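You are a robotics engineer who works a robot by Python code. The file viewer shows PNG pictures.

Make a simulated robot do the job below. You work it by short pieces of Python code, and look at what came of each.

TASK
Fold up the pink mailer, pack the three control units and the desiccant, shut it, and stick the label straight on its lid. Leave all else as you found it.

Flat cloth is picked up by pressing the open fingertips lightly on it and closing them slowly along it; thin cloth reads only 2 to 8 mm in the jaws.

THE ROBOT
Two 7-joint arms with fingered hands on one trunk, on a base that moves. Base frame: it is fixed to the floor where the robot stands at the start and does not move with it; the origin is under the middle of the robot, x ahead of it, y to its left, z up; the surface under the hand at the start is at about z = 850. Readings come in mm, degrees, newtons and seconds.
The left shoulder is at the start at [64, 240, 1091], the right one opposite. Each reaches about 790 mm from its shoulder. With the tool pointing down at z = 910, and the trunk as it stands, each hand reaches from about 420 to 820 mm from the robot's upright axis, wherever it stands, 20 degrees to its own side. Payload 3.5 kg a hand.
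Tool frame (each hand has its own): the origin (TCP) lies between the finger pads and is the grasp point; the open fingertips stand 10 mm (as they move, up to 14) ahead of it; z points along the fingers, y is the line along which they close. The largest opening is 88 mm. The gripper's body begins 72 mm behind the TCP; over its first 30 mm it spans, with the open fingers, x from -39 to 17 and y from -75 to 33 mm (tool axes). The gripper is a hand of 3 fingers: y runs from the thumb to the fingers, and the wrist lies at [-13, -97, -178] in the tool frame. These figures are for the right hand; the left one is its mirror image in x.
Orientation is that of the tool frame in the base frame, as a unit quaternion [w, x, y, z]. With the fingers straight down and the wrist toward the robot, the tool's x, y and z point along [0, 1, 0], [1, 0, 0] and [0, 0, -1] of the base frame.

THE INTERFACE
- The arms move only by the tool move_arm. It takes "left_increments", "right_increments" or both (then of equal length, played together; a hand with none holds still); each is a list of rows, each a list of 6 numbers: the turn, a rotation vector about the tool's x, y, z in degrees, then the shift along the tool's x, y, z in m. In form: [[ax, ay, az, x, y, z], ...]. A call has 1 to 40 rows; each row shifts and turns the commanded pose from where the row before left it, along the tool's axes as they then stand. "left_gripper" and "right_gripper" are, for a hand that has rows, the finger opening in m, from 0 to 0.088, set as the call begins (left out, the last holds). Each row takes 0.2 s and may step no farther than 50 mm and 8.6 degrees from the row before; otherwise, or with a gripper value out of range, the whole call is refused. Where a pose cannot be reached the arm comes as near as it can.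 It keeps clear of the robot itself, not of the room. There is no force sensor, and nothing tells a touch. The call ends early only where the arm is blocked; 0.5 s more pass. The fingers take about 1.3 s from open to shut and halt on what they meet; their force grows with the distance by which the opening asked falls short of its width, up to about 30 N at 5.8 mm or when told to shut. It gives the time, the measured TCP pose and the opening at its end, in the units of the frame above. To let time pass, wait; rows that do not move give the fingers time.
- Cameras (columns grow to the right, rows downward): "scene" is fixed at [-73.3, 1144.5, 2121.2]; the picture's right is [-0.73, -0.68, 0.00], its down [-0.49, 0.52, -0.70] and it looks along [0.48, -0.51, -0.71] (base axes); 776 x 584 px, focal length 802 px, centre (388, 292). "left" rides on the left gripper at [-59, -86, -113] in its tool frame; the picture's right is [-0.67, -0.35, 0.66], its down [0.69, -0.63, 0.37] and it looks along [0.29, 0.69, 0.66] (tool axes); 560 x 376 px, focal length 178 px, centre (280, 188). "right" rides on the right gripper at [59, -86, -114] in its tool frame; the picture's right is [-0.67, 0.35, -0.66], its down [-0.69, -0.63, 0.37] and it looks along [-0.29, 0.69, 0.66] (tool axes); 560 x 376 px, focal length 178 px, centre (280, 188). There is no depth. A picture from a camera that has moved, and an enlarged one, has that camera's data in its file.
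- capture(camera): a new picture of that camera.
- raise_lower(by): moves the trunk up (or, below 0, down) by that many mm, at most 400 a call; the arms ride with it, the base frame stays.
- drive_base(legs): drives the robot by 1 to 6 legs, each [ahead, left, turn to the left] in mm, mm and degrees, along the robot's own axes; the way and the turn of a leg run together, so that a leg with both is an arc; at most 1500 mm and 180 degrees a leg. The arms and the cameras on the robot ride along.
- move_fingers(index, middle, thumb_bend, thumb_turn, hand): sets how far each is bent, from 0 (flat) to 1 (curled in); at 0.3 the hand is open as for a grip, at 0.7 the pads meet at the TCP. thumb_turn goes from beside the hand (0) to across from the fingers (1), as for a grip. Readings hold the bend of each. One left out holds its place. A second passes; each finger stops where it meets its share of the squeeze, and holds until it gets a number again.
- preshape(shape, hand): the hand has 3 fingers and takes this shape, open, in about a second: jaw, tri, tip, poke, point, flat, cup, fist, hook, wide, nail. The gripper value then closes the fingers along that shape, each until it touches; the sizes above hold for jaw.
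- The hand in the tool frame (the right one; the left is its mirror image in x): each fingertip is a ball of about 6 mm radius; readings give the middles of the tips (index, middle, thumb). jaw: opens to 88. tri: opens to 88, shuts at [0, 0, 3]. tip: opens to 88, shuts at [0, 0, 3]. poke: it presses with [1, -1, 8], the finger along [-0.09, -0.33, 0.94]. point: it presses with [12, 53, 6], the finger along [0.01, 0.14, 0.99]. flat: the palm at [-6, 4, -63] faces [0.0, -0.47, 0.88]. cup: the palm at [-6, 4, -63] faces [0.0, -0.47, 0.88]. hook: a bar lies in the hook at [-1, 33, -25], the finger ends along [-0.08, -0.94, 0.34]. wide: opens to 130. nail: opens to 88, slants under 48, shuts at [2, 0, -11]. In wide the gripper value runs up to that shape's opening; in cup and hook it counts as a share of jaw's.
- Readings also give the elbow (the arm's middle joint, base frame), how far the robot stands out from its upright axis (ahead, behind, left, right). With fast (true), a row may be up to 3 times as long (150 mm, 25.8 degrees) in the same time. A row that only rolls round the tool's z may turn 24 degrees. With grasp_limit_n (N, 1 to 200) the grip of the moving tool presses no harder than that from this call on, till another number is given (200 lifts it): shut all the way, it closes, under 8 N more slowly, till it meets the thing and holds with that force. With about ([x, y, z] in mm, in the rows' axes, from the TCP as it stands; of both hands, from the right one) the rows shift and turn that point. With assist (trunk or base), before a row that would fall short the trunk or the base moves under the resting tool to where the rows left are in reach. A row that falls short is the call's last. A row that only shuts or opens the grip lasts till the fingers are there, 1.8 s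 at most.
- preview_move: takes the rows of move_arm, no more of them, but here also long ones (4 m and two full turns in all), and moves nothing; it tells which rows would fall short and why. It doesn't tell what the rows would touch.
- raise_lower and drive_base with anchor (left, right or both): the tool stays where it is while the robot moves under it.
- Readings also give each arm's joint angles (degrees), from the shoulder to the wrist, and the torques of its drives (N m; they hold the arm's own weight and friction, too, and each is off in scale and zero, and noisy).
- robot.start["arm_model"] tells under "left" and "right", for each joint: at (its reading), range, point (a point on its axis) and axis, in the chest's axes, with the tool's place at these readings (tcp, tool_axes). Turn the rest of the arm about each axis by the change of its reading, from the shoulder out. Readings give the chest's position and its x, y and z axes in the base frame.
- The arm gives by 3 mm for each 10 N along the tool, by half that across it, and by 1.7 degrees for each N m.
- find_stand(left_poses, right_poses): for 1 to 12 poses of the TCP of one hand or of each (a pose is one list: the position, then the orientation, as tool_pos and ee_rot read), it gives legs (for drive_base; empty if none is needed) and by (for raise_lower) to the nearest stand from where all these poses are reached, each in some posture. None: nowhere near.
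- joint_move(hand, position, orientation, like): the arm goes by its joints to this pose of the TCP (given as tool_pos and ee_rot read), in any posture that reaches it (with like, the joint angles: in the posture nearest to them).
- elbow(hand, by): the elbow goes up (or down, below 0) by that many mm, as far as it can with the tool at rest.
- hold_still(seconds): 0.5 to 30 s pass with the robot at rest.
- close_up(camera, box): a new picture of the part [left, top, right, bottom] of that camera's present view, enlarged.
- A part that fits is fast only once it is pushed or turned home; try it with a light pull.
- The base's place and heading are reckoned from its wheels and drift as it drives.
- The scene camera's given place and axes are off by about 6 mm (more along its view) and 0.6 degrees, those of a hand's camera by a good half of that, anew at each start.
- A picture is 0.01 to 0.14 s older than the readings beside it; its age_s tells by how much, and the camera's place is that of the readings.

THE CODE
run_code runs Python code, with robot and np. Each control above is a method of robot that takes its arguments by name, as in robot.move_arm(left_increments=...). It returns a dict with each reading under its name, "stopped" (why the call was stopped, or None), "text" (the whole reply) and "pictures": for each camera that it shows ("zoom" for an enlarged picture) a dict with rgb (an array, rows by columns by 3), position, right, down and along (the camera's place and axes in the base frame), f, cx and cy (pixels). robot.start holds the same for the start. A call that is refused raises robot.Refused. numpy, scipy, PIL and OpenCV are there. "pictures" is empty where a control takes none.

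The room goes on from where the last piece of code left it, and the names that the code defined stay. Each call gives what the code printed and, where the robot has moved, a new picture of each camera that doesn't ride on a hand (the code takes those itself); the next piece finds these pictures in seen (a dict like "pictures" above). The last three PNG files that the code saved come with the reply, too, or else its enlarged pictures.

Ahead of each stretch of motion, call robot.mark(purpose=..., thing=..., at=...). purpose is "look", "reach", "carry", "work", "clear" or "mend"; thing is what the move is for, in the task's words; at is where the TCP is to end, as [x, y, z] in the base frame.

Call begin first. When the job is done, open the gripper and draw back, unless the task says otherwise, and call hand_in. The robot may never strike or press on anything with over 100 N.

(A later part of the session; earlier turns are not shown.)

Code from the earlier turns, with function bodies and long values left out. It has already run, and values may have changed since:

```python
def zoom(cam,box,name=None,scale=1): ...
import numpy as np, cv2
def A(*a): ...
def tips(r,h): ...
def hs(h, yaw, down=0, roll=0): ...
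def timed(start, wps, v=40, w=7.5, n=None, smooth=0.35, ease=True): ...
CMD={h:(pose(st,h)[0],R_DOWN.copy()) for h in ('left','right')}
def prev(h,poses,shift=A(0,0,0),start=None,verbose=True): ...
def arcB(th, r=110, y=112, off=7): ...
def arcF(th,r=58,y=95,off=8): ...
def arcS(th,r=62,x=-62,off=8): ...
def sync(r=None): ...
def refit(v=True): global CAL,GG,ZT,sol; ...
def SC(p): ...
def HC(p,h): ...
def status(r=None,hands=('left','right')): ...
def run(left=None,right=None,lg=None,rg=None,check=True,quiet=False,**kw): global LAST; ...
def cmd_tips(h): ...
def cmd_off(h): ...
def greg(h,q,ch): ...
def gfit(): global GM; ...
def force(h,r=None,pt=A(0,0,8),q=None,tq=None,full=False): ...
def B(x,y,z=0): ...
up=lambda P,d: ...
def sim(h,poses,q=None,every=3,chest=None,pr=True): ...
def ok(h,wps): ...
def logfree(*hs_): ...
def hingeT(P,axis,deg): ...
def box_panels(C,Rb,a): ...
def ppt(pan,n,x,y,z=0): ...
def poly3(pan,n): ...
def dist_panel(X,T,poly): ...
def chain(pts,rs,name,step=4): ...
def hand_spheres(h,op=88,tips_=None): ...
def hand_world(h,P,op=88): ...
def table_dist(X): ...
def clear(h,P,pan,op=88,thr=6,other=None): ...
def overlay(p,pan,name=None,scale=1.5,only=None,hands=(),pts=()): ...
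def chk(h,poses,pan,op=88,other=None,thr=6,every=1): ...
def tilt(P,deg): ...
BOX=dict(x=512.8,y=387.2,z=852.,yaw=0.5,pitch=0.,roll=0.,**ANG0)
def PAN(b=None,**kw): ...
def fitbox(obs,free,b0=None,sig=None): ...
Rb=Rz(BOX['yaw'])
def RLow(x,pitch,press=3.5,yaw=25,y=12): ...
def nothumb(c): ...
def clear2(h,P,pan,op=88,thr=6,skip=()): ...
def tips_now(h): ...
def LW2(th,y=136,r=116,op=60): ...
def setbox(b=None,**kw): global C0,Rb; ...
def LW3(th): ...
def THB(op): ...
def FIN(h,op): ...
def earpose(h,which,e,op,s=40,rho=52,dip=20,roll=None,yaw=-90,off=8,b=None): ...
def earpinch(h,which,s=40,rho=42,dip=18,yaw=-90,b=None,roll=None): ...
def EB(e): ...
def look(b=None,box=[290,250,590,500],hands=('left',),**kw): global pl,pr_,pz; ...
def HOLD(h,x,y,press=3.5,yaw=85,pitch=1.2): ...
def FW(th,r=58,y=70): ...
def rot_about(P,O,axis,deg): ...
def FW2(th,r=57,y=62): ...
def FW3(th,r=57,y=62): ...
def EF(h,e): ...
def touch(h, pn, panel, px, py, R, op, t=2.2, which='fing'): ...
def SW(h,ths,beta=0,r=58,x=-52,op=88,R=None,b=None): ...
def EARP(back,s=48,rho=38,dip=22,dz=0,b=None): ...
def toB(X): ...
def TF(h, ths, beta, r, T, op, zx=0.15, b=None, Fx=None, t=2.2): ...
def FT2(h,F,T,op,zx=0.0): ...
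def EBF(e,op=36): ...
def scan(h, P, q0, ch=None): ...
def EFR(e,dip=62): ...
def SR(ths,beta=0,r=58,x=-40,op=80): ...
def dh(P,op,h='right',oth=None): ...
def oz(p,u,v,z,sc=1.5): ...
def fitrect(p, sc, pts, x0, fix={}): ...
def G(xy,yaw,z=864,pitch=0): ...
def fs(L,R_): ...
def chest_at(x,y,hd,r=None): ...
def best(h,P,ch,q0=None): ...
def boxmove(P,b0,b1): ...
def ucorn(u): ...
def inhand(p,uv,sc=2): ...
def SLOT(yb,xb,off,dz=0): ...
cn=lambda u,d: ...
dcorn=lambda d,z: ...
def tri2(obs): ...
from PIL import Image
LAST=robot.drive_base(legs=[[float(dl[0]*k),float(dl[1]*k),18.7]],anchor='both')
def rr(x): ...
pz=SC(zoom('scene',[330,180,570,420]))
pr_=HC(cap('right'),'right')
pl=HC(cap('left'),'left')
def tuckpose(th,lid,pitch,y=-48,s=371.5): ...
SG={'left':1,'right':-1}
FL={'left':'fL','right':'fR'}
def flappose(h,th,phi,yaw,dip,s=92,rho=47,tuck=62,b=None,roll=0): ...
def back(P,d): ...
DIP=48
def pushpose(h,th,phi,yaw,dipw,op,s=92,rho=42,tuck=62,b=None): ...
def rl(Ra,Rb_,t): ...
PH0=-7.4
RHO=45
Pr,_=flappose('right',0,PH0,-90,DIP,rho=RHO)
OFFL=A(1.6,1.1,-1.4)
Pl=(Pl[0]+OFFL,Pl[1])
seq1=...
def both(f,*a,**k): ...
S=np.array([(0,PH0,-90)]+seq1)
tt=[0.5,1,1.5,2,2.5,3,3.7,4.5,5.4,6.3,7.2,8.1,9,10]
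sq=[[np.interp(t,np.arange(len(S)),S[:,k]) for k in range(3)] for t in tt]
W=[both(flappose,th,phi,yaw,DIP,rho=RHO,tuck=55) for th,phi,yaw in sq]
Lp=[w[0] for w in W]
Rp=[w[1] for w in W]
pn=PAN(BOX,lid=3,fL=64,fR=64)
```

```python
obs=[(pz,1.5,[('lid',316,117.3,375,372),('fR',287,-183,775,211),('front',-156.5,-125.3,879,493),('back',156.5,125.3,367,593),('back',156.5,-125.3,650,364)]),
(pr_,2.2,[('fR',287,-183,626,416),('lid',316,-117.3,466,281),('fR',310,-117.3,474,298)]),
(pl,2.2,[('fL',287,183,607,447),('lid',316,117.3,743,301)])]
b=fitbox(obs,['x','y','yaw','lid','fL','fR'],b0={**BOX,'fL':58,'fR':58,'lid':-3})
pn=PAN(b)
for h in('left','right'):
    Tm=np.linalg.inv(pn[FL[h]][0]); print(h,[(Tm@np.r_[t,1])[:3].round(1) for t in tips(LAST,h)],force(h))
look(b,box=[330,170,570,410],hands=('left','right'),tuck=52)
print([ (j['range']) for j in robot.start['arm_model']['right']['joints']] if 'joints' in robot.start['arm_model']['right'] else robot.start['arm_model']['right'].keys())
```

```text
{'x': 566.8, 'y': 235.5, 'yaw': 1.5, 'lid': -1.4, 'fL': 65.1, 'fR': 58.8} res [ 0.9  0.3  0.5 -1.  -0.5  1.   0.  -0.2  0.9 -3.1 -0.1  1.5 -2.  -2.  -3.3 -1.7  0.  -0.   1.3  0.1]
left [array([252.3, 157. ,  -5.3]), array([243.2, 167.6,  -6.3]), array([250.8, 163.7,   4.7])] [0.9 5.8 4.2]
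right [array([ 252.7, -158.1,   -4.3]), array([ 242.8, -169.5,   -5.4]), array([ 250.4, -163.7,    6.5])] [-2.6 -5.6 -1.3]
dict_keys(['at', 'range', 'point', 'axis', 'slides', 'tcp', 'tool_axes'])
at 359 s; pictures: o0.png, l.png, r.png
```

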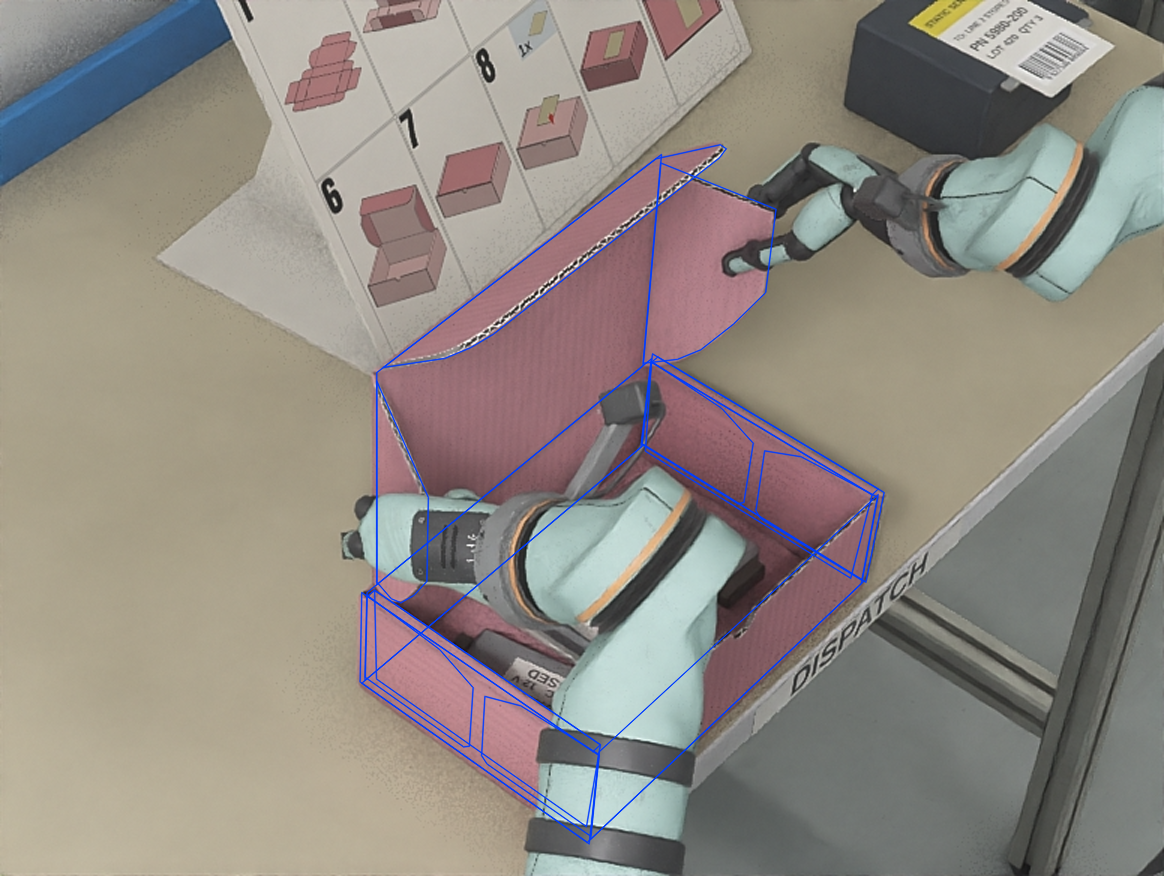

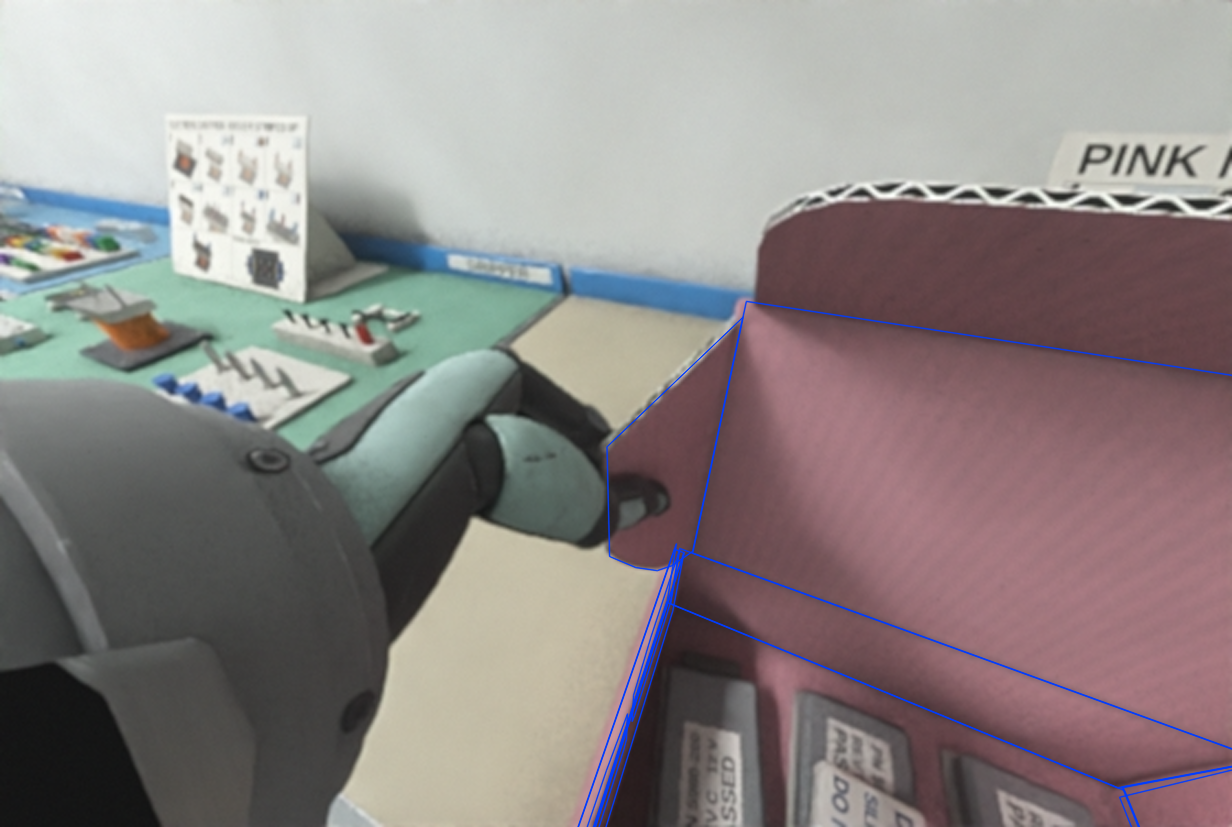

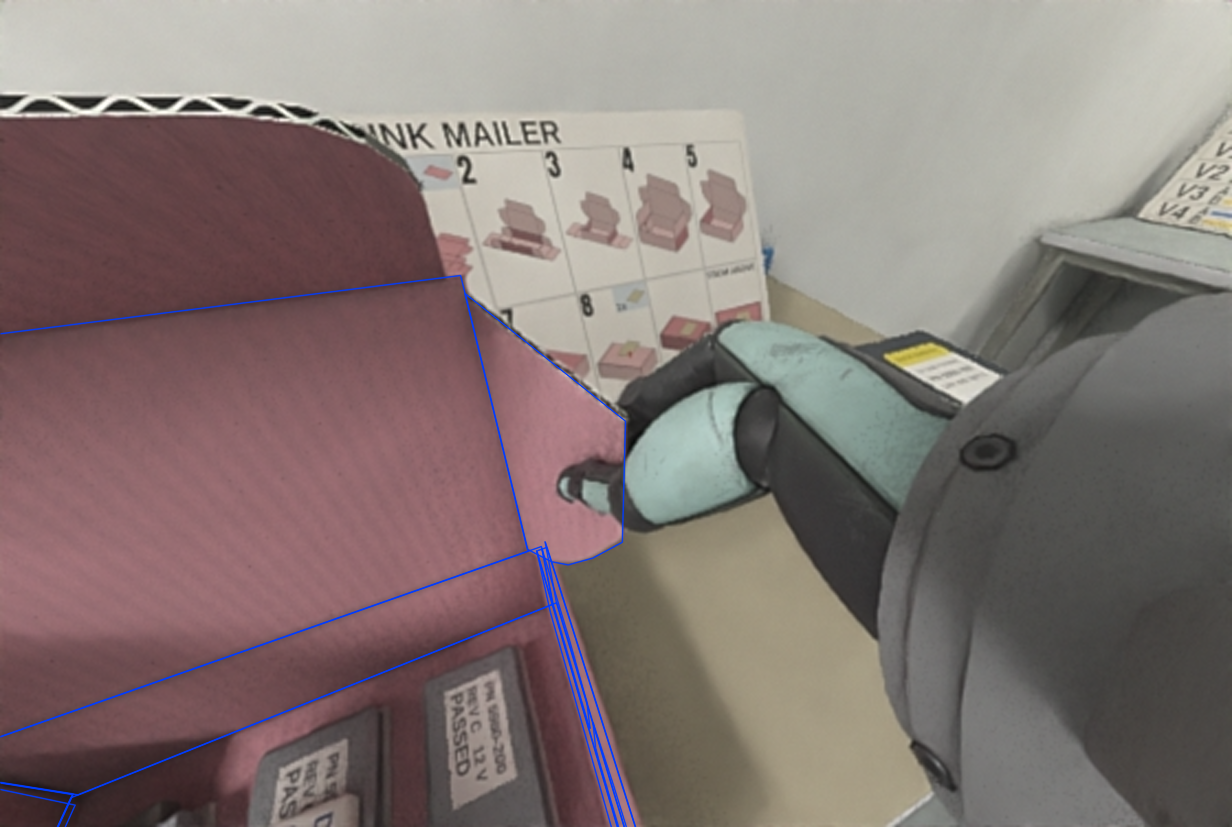

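```python
setbox(b,tuck=52)
print(robot.start['arm_model']['right']['range'])
ims=[Image.fromarray(zoom('left',[270,220,350,280])['rgb']),Image.fromarray(zoom('right',[215,220,295,280])['rgb']),Image.fromarray(zoom('scene',[450,245,500,283])['rgb']).resize((560,421))]
W_=Image.new('RGB',(560*3,421))
for i,im in enumerate(ims): W_.paste(im,(560*i,0))
W_.save('t.png')
def pushpose(h,th,phi,yaw,dipw,op,s=95,rho=40,b=None,n=-6.5):
    b=b or BOX
    pn=PAN(b,lid=phi+90-b['back'],fL=th,fR=th); R=Rb@hs(h,yaw,dipw)
    X=ppt(pn,FL[h],156.5+s,SG[h]*(117.3+rho),n); f=A(-5.3*SG[h],op/2+5.5,3.8)
    return (X-R@f,R),pn
# th,phi,yaw,dip,op,rho
seq2=[(66,0,-49,46,12,40.5),(72,1,-53,46,27,39.5),(79,2,-57,46,42,38.5),(86,3,-61,46,56,37.5),(94,4,-64,46,56,36.5),(101,6,-66,46,56,36)]
seq3=[(101,12,-67,45,56,36),(101,19,-68,44,56,36),(101,26,-68,43,56,36),(101,33,-68,42,56,36),(101,40,-68,41,56,36),(101,46,-68,40,56,36),(101,52,-68,40,56,36)]
for h in('left','right'):
    pp=[]
    for th,phi,yaw,d,op,rho in seq2+seq3:
        P,pn=pushpose(h,th,phi,yaw,d,op,rho=rho); pp.append(P)
        if h=='left': print(th,phi,toB(P[0]).round(),clear2(h,P,{k_:v for k_,v in pn.items() if k_ in('lid','tuck','sL','tL','front','fL')},op,12))
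    print(toB(CMD[h][0]).round(),toB(pp[0][0]).round(),ok(h,pp)); sim(h,pp,every=3)
```

```text
[[-66.0, 170.0], [-23.0, 147.0], [-147.0, 147.0], [2.0, 144.0], [-164.0, 164.0], [-164.0, 164.0], [-172.0, 172.0]]
66 0 [ 34. 137. 169.] ['fL:idx2 -0', 'fL:mid2 4', 'fL:thb2 8']
72 1 [ 25. 129. 168.] ['fL:idx2 -0', 'fL:mid2 6']
79 2 [ 16. 122. 168.] ['fL:idx2 -0', 'fL:mid2 7']
86 3 [  7. 116. 167.] ['fL:idx2 -0', 'fL:mid2 8']
94 4 [  5. 112. 166.] ['fL:idx2 -0', 'fL:mid2 9']
101 6 [  2. 109. 165.] ['fL:idx2 -0', 'fL:mid2 10']
101 12 [ -7. 110. 159.] ['fL:idx2 -0', 'fL:mid2 10']
101 19 [-17. 110. 152.] ['fL:idx2 -0', 'fL:mid2 10']
101 26 [-26. 110. 143.] ['fL:idx2 -0', 'fL:mid2 10']
101 33 [-34. 110. 133.] ['fL:idx2 -0', 'fL:mid2 10']
101 40 [-41. 110. 123.] ['fL:idx2 -0', 'fL:mid2 10']
101 46 [-46. 110. 113.] ['fL:idx2 -0', 'fL:mid2 10']
101 52 [-49. 110. 103.] ['sL:mid2 11', 'tL:mid2 10', 'fL:idx2 -0', 'fL:mid2 10']
[ 43. 137. 165.] [ 34. 137. 169.] every row is in reach
0 [  35.   30.  -23.  120.   42. -106.  133.] elb [279. 591. 986.] 
3 [ 32.  32. -22. 124.  47. -99. 122.] elb [266. 602. 982.] 
6 [ 29.  33. -21. 125.  49. -92. 115.] elb [250. 609. 976.] 
9 [ 20.  31. -20. 129.  43. -85. 110.] elb [206. 609. 952.] 
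12 [ 13.  29. -21. 129.  36. -76. 105.] elb [168. 603. 936.] 
[  43. -141.  167.] [  34. -137.  169.] every row is in reach
0 [ 69.  60. -69. 119.  50. -84. 164.] elb [ 335. -205. 1170.] 
3 [ 59.  60. -59. 123.  48. -76. 148.] elb [ 315. -217. 1137.] 
6 [ 51.  58. -52. 124.  47. -71. 137.] elb [ 297. -222. 1108.] 
9 [ 37.  54. -43. 127.  40. -70. 131.] elb [ 258. -222. 1053.] 
12 [ 26.  48. -38. 127.  34. -66. 124.] elb [ 221. -212. 1009.]
at 359 s; pictures: scene, t.png
```

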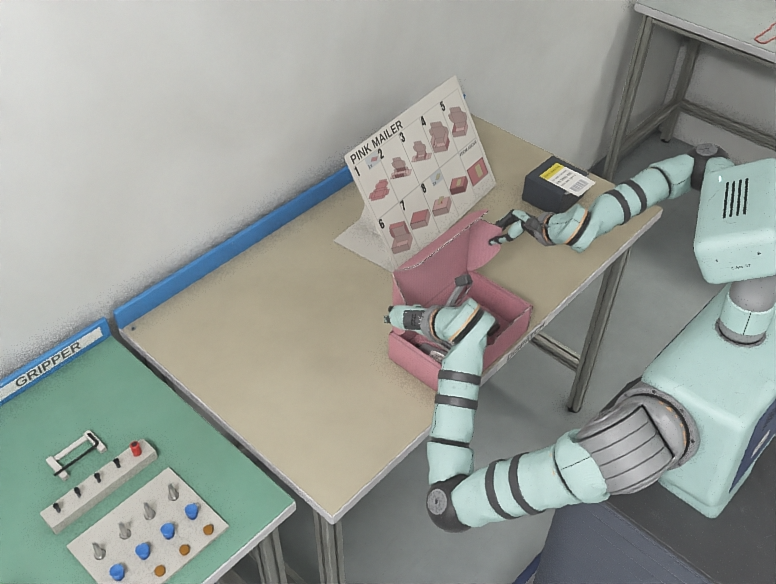

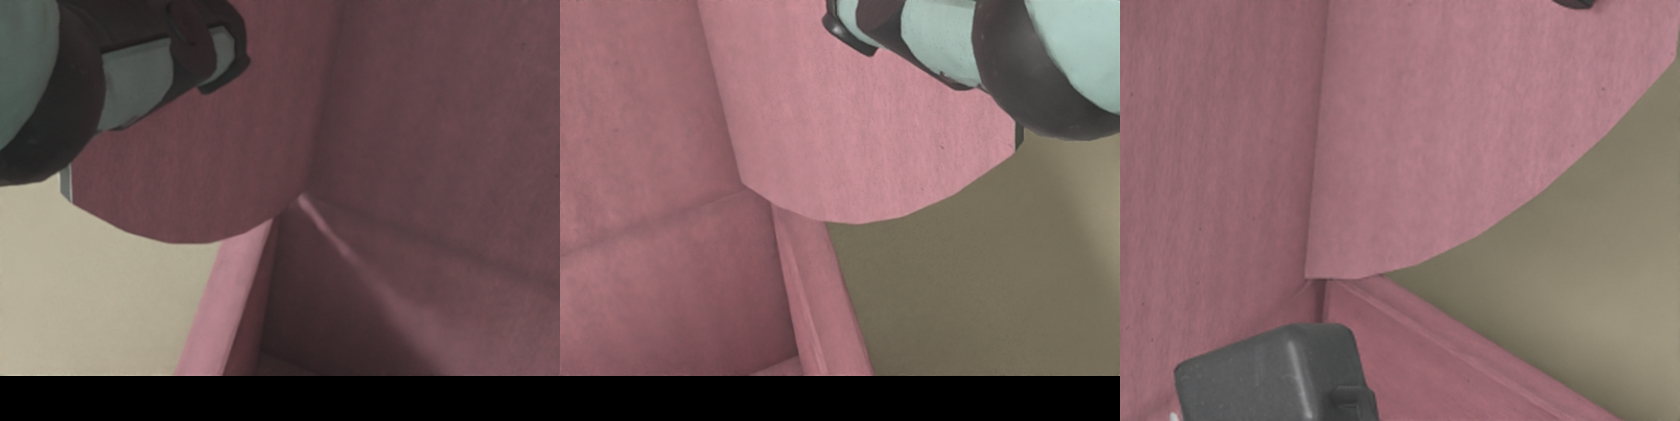

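```python
setbox(BOX,y=234.6,x=568)
W=[both(pushpose,th,phi,yaw,d,op,s=92.5,rho=rho) for th,phi,yaw,d,op,rho in seq2]
Lp=[w[0] for w in W]; Rp=[w[1] for w in W]
robot.mark(purpose='work',thing="mailer's side flaps",at=[float(v) for v in Rp[-1][0]])
run(left=Lp,right=Rp,lg=56,rg=56)
pn=PAN(BOX,lid=6,fL=98,fR=98)
for h in('left','right'):
    Tm=np.linalg.inv(pn[FL[h]][0]); print(h,[(Tm@np.r_[t,1])[:3].round(1) for t in tips(LAST,h)],force(h),LAST[h+'_fingertips'])
look(BOX,box=[330,170,570,410],hands=('left','right'),lid=5,fL=97,fR=97)
```

```text
t 361.2 rows 6
left pos [ 565.8  345.  1016.2] err [-3.3  0.2  3.6] rot [-0.3 -0.1  0.3] open 56.6 q [ 33.  37. -25. 124.  49. -92. 121.] elb [267. 623. 996.]
right pos [ 572.9  124.7 1015.4] err [-0.1 -0.9  1.4] rot [-0.1  0.  -0.1] open 56.3 q [ 71.  65. -74. 123.  44. -64. 151.] elb [ 319. -219. 1189.]
left [array([251.2, 146.4, -12. ]), array([241.4, 158.5, -17.1]), array([255.1, 221.2,   8.8])] [-0.2  2.9  1.1] [[-3.4, 42.9, 1.1], [10.0, 33.8, 3.6], [0.0, -34.7, 3.2]]
right [array([ 251.5, -143.4,  -10.9]), array([ 241.3, -155.8,  -16.1]), array([ 255.3, -220.4,    8.8])] [-0.9 -2.8  1.3] [[4.9, 44.3, 0.7], [-8.8, 34.9, 3.5], [0.3, -35.2, 1.9]]
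at 362 s; pictures: scene, o0.png, l.png, r.png
```

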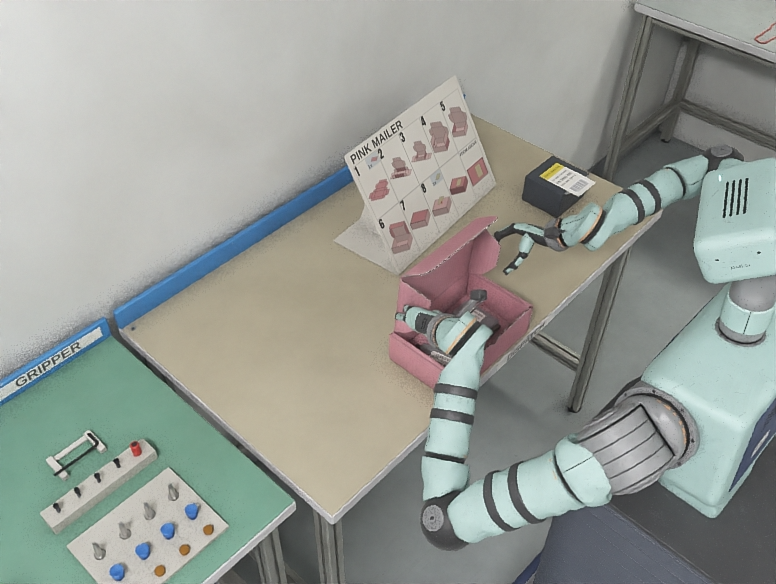

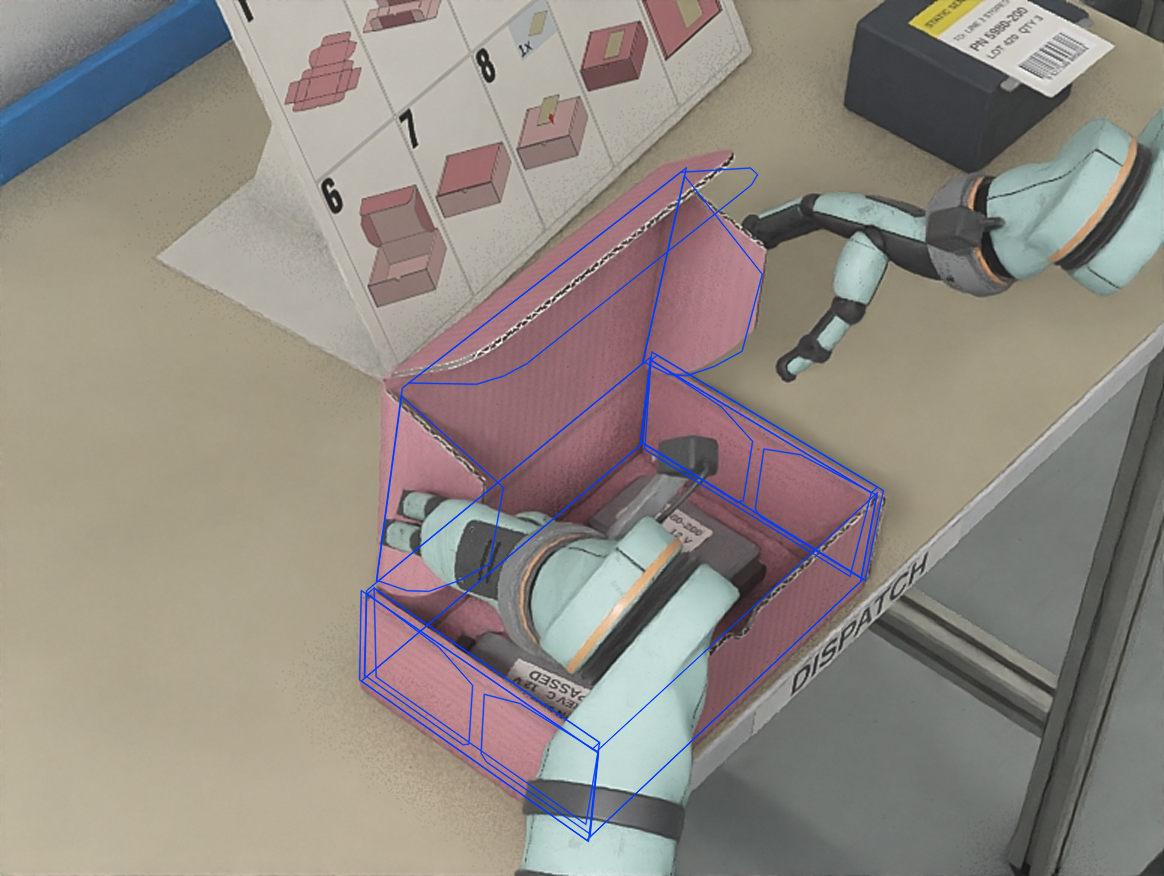

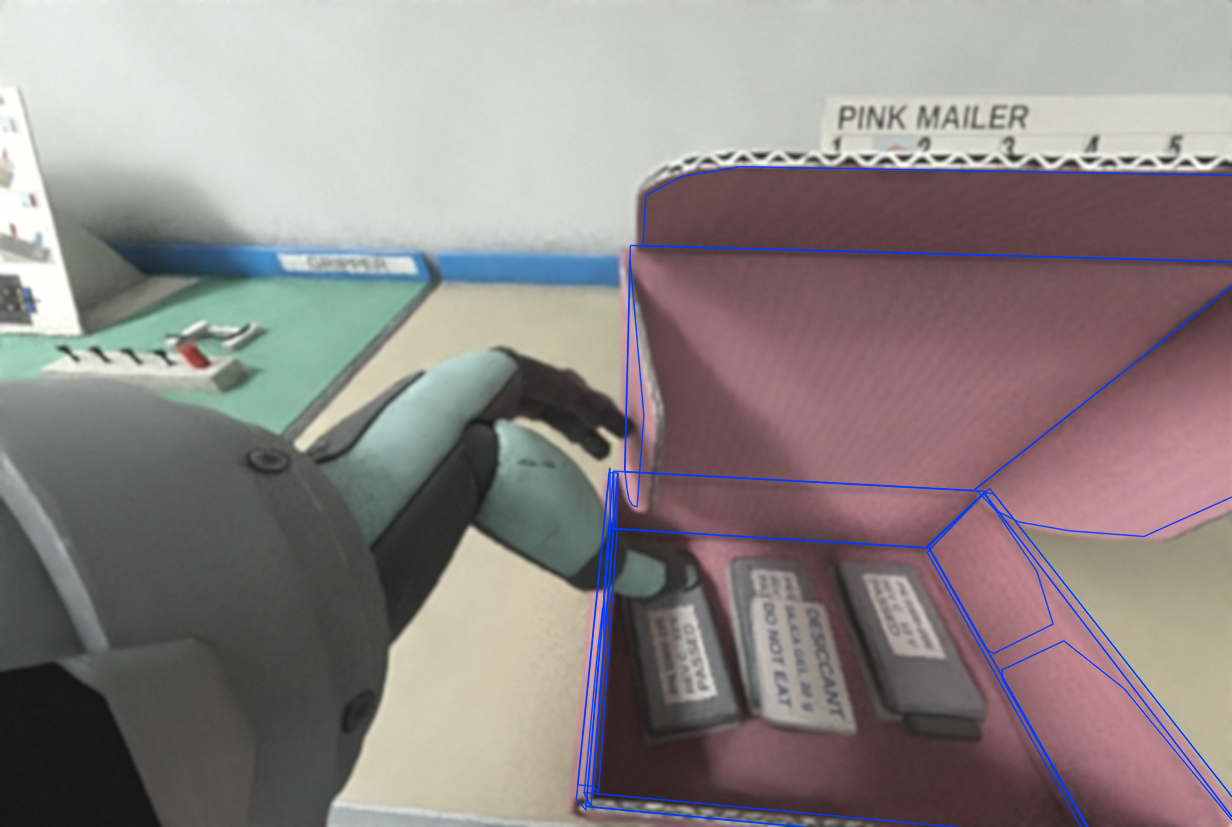

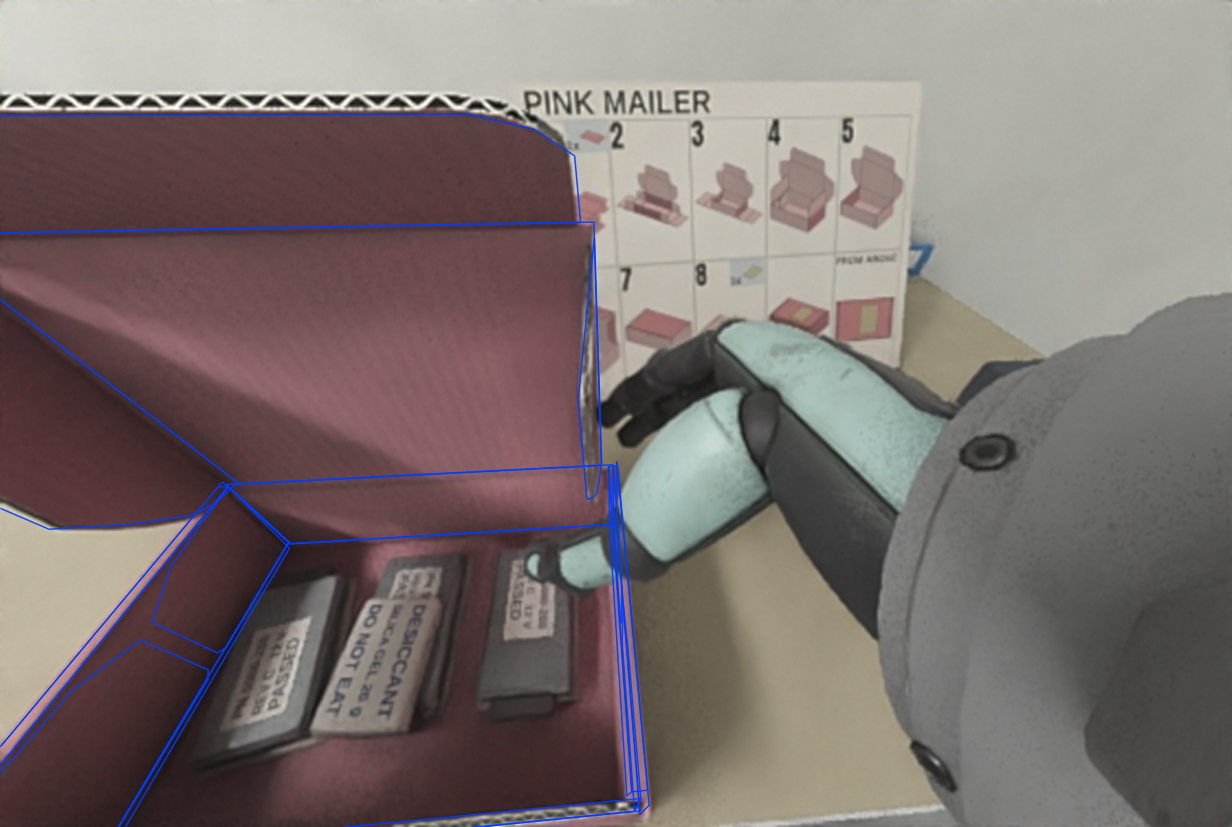

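```python
obs=[(pz,1.5,[('lid',316,117.3,386,381),('fL',287,183,483,481),('fR',287,-183,765,249),('front',-156.5,-125.3,880,497),('back',156.5,125.3,366,597),('back',156.5,-125.3,650,366)]),
(pl,2.2,[('lid',316,117.3,624,249),('fL',287,183,660,403),('front',-156.5,125.3,582,803),('back',156.5,-125.3,988,495)]),
(pr_,2.2,[('lid',316,-117.3,591,228),('fR',287,-183,594,392),('front',-156.5,-125.3,640,808),('back',156.5,125.3,222,487)])]
b=fitbox(obs,['x','y','yaw','lid','fL','fR'],b0={**BOX,'fL':95,'fR':95,'lid':1})
pn=PAN(b)
for h in('left','right'):
    Tm=np.linalg.inv(pn[FL[h]][0]); print(h,[(Tm@np.r_[t,1])[:3].round(1) for t in tips(LAST,h)])
look(b,box=[330,170,570,410],hands=('left','right'),tuck=52)
```

```text
{'x': 565.3, 'y': 235.7, 'yaw': 1.5, 'lid': 2.3, 'fL': 98.4, 'fR': 91.0} res [ 4.   1.5  8.2 -1.   0.1  7.3 -0.  -0.5  1.5 -1.5  1.9 -3.5  1.8 -4.  -4.9 -0.4 -0.9 -0.7 -1.4 -0.5 -0.2 -4.8  0.4 -2.2 -0.6  0.4 -0.2  1. ]
left [array([249. , 149.8, -11.6]), array([238.3, 161.2, -16.7]), array([248.3, 224.8,   8.8])]
right [array([ 249.4, -147.9,   -8.8]), array([ 238.4, -160.1,  -12.4]), array([ 248.5, -222.1,   20.1])]
at 362 s; pictures: o0.png, l.png, r.png
```

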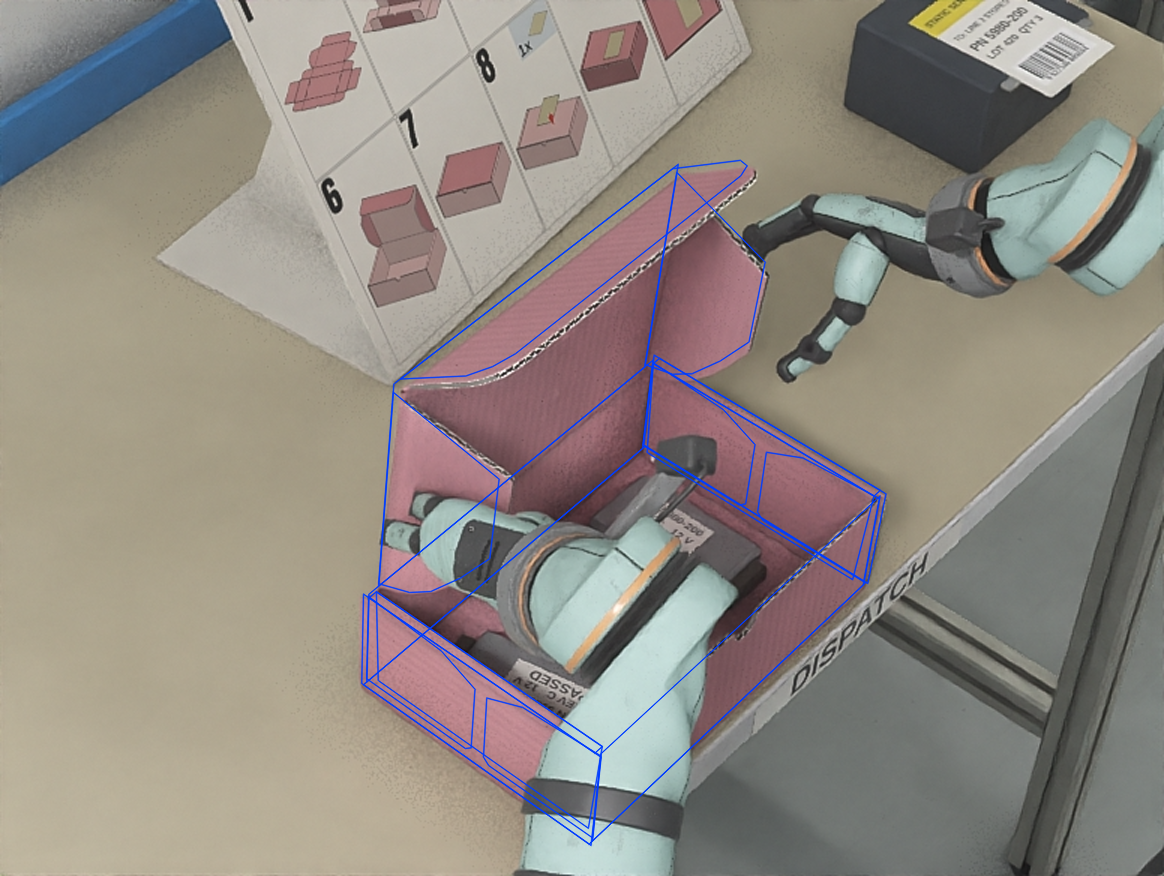

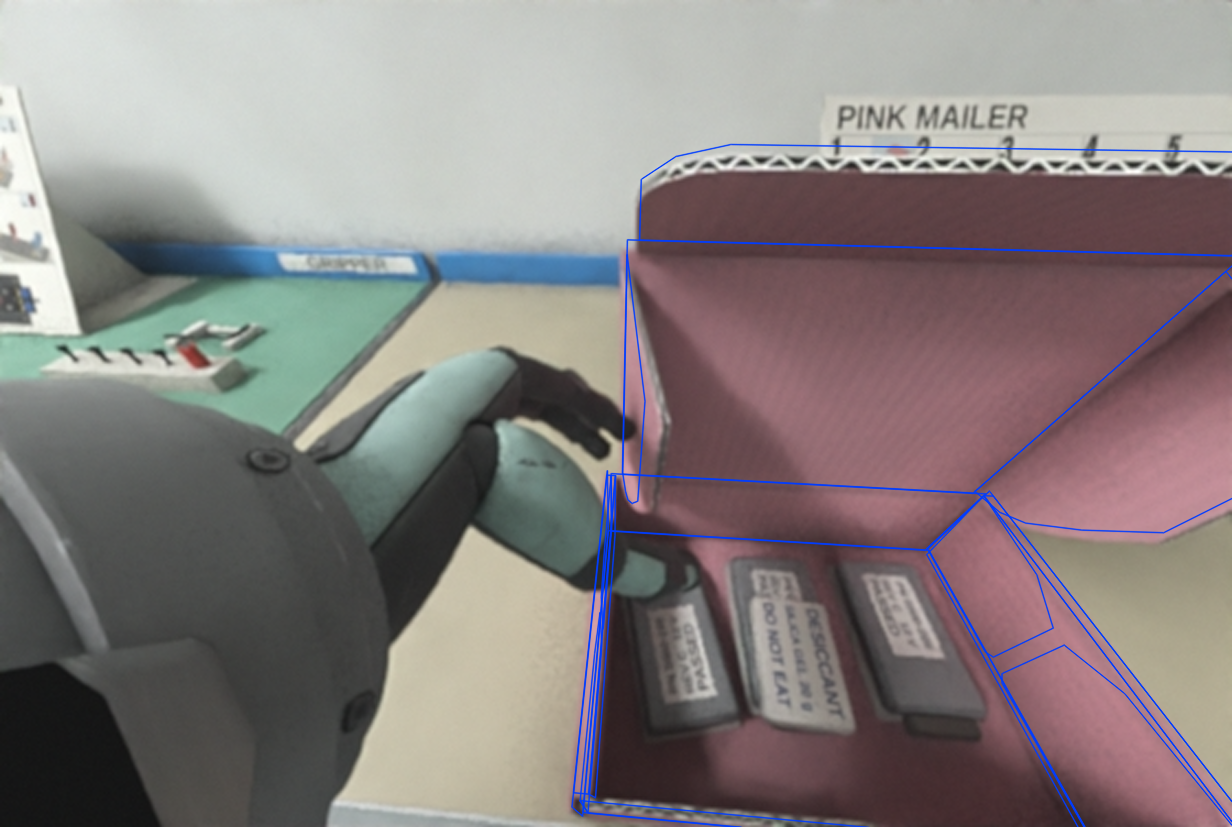

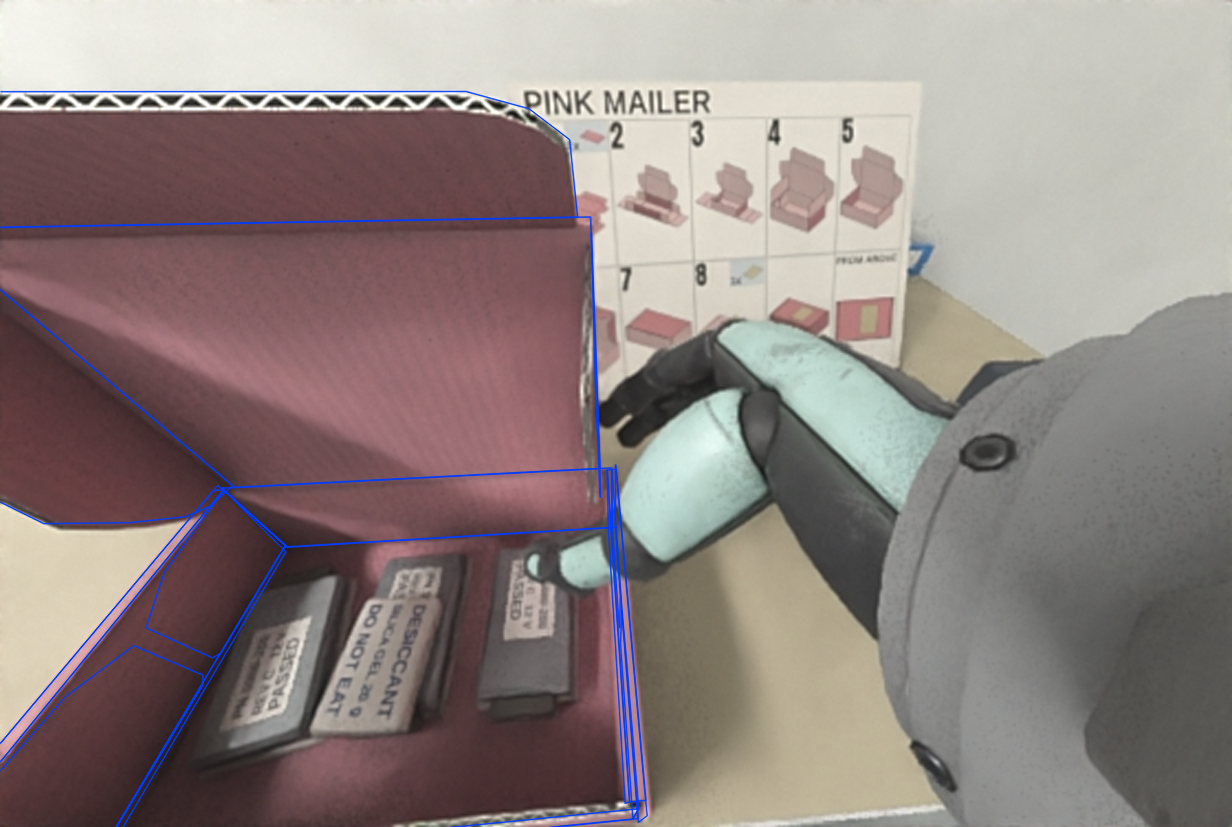

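```python
r=robot.capture(camera='scene'); print([k for k in r.keys()])
if 'left_fingertips' in r: LAST=r
obs=[(pz,1.5,[('lid',316,117.3,401,390),('fL',287,183,513,477),('fR',287,-183,767,274),('front',-156.5,-125.3,880,497),('back',156.5,125.3,368,594),('back',156.5,-125.3,650,366)]),
(pl,2.2,[('lid',316,117.3,624,252),('fL',287,183,668,418),('front',-156.5,125.3,582,803),('back',156.5,-125.3,988,495)]),
(pr_,2.2,[('lid',316,-117.3,589,227),('fR',287,-183,586,405),('front',-156.5,-125.3,640,808),('back',156.5,125.3,222,487)])]
b=fitbox(obs,['x','y','yaw','lid','fL','fR'],b0={**BOX,'fL':100,'fR':95,'lid':4})
pn=PAN(b)
for h in('left','right'):
    Tm=np.linalg.inv(pn[FL[h]][0]); print(h,[(Tm@np.r_[t,1])[:3].round(1) for t in tips(LAST,h)],LAST[h+'_fingertips'],force(h))
```

```text
['stopped', 'text', 'taken', 'pictures']
{'x': 565.2, 'y': 235.6, 'yaw': 1.5, 'lid': 4.7, 'fL': 105.4, 'fR': 94.2} res [ 1.4  0.5  0.8  0.6  0.6 -0.1  0.1 -0.5  0.5  0.2  2.  -3.5  1.2 -2.2 -0.  -0.7 -1.1 -1.1 -2.2 -1.   0.9 -1.4 -0.4 -0.5 -0.5  0.5 -0.2  1.2]
left [array([250.3, 144.3, -14.5]), array([240.2, 155.4, -21.1]), array([252.5, 221.2,  -3.5])] [[-3.4, 42.9, 1.1], [10.0, 33.8, 3.6], [0.0, -34.7, 3.2]] [-0.2  2.9  1.1]
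right [array([ 250.6, -143.4,  -10.2]), array([ 240.1, -155.9,  -14.5]), array([ 252.8, -219.1,   14.6])] [[4.9, 44.3, 0.7], [-8.8, 34.9, 3.5], [0.3, -35.2, 1.9]] [-0.9 -2.8  1.3]
at 362 s; pictures: none, as the robot has not moved
```

```python
setbox(b,tuck=52)
Hh=B(81.7,0,74.8); ay=Rb@A(0,1,0)
def lower(h,phi,t):
    P=CMD0[h]; f=A(-5.3*SG[h],33.5,3.8); X=P[0]+P[1]@f
    X2=Hh+rot_about((X-Hh,np.eye(3)),A(0,0,0),ay,-(phi-4.7))[0]+Rb@A(5*t,2.3*min(1,t*5),-1.5*min(1,t*5))
    R=Rb@hs(h,-66-2*t,46-5*t); return (X2-R@f,R)
CMD0={h:(CMD[h][0].copy(),CMD[h][1].copy()) for h in CMD}
phis=[7,11,16,22,28]
Lp=[lower('left',p,(p-4.7)/49) for p in phis]; Rp=[lower('right',p,(p-4.7)/49) for p in phis]
print([toB(P[0]).round() for P in [CMD['left']]+Lp+[lower('left',54,1)]])
robot.mark(purpose='work',thing="mailer's lid",at=[float(v) for v in lower('right',54,1)[0]])
run(left=Lp,right=Rp)
pn=PAN(BOX,lid=28,fL=100,fR=99)
for h in('left','right'):
    Tm=np.linalg.inv(pn[FL[h]][0]); print(h,[(Tm@np.r_[t,1])[:3].round(1) for t in tips(LAST,h)],force(h),LAST[h+'_fingertips'])
look(BOX,box=[330,170,570,410],hands=('left','right'),lid=27,fL=100,fR=99)
```

```text
[array([  7., 109., 161.]), array([  3., 110., 158.]), array([ -2., 111., 154.]), array([ -8., 112., 149.]), array([-16., 112., 143.]), array([-22., 112., 135.]), array([-40., 112.,  97.])]
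t 364.5 rows 5
left pos [537.4 347.7 989.8] err [-3.   0.8  2.6] rot [ 0.2  0.1 -0. ] open 56.8 q [ 25.  38. -26. 128.  43. -86. 119.] elb [231. 635. 982.]
right pos [543.8 123.4 987.8] err [-0.1 -3.2 -0. ] rot [-0.3 -0.3  0.1] open 57.0 q [ 63.  66. -73. 128.  34. -63. 155.] elb [ 305. -230. 1161.]
left [array([247.2, 149.8,  -9.1]), array([239.8, 157.2, -19.9]), array([274.9, 212. ,   3.8])] [0.2 1.1 0.7] [[-5.0, 34.4, 3.6], [10.0, 33.8, 3.6], [0.0, -34.7, 3.2]]
right [array([ 245.1, -151.3,   -6.9]), array([ 238.8, -157.1,  -18. ]), array([ 274. , -212.6,    6. ])] [-1.8 -2.3  1.2] [[4.8, 33.6, 4.3], [-9.1, 34.1, 2.9], [0.3, -35.2, 1.9]]
at 365 s; pictures: scene, o0.png, l.png, r.png
```

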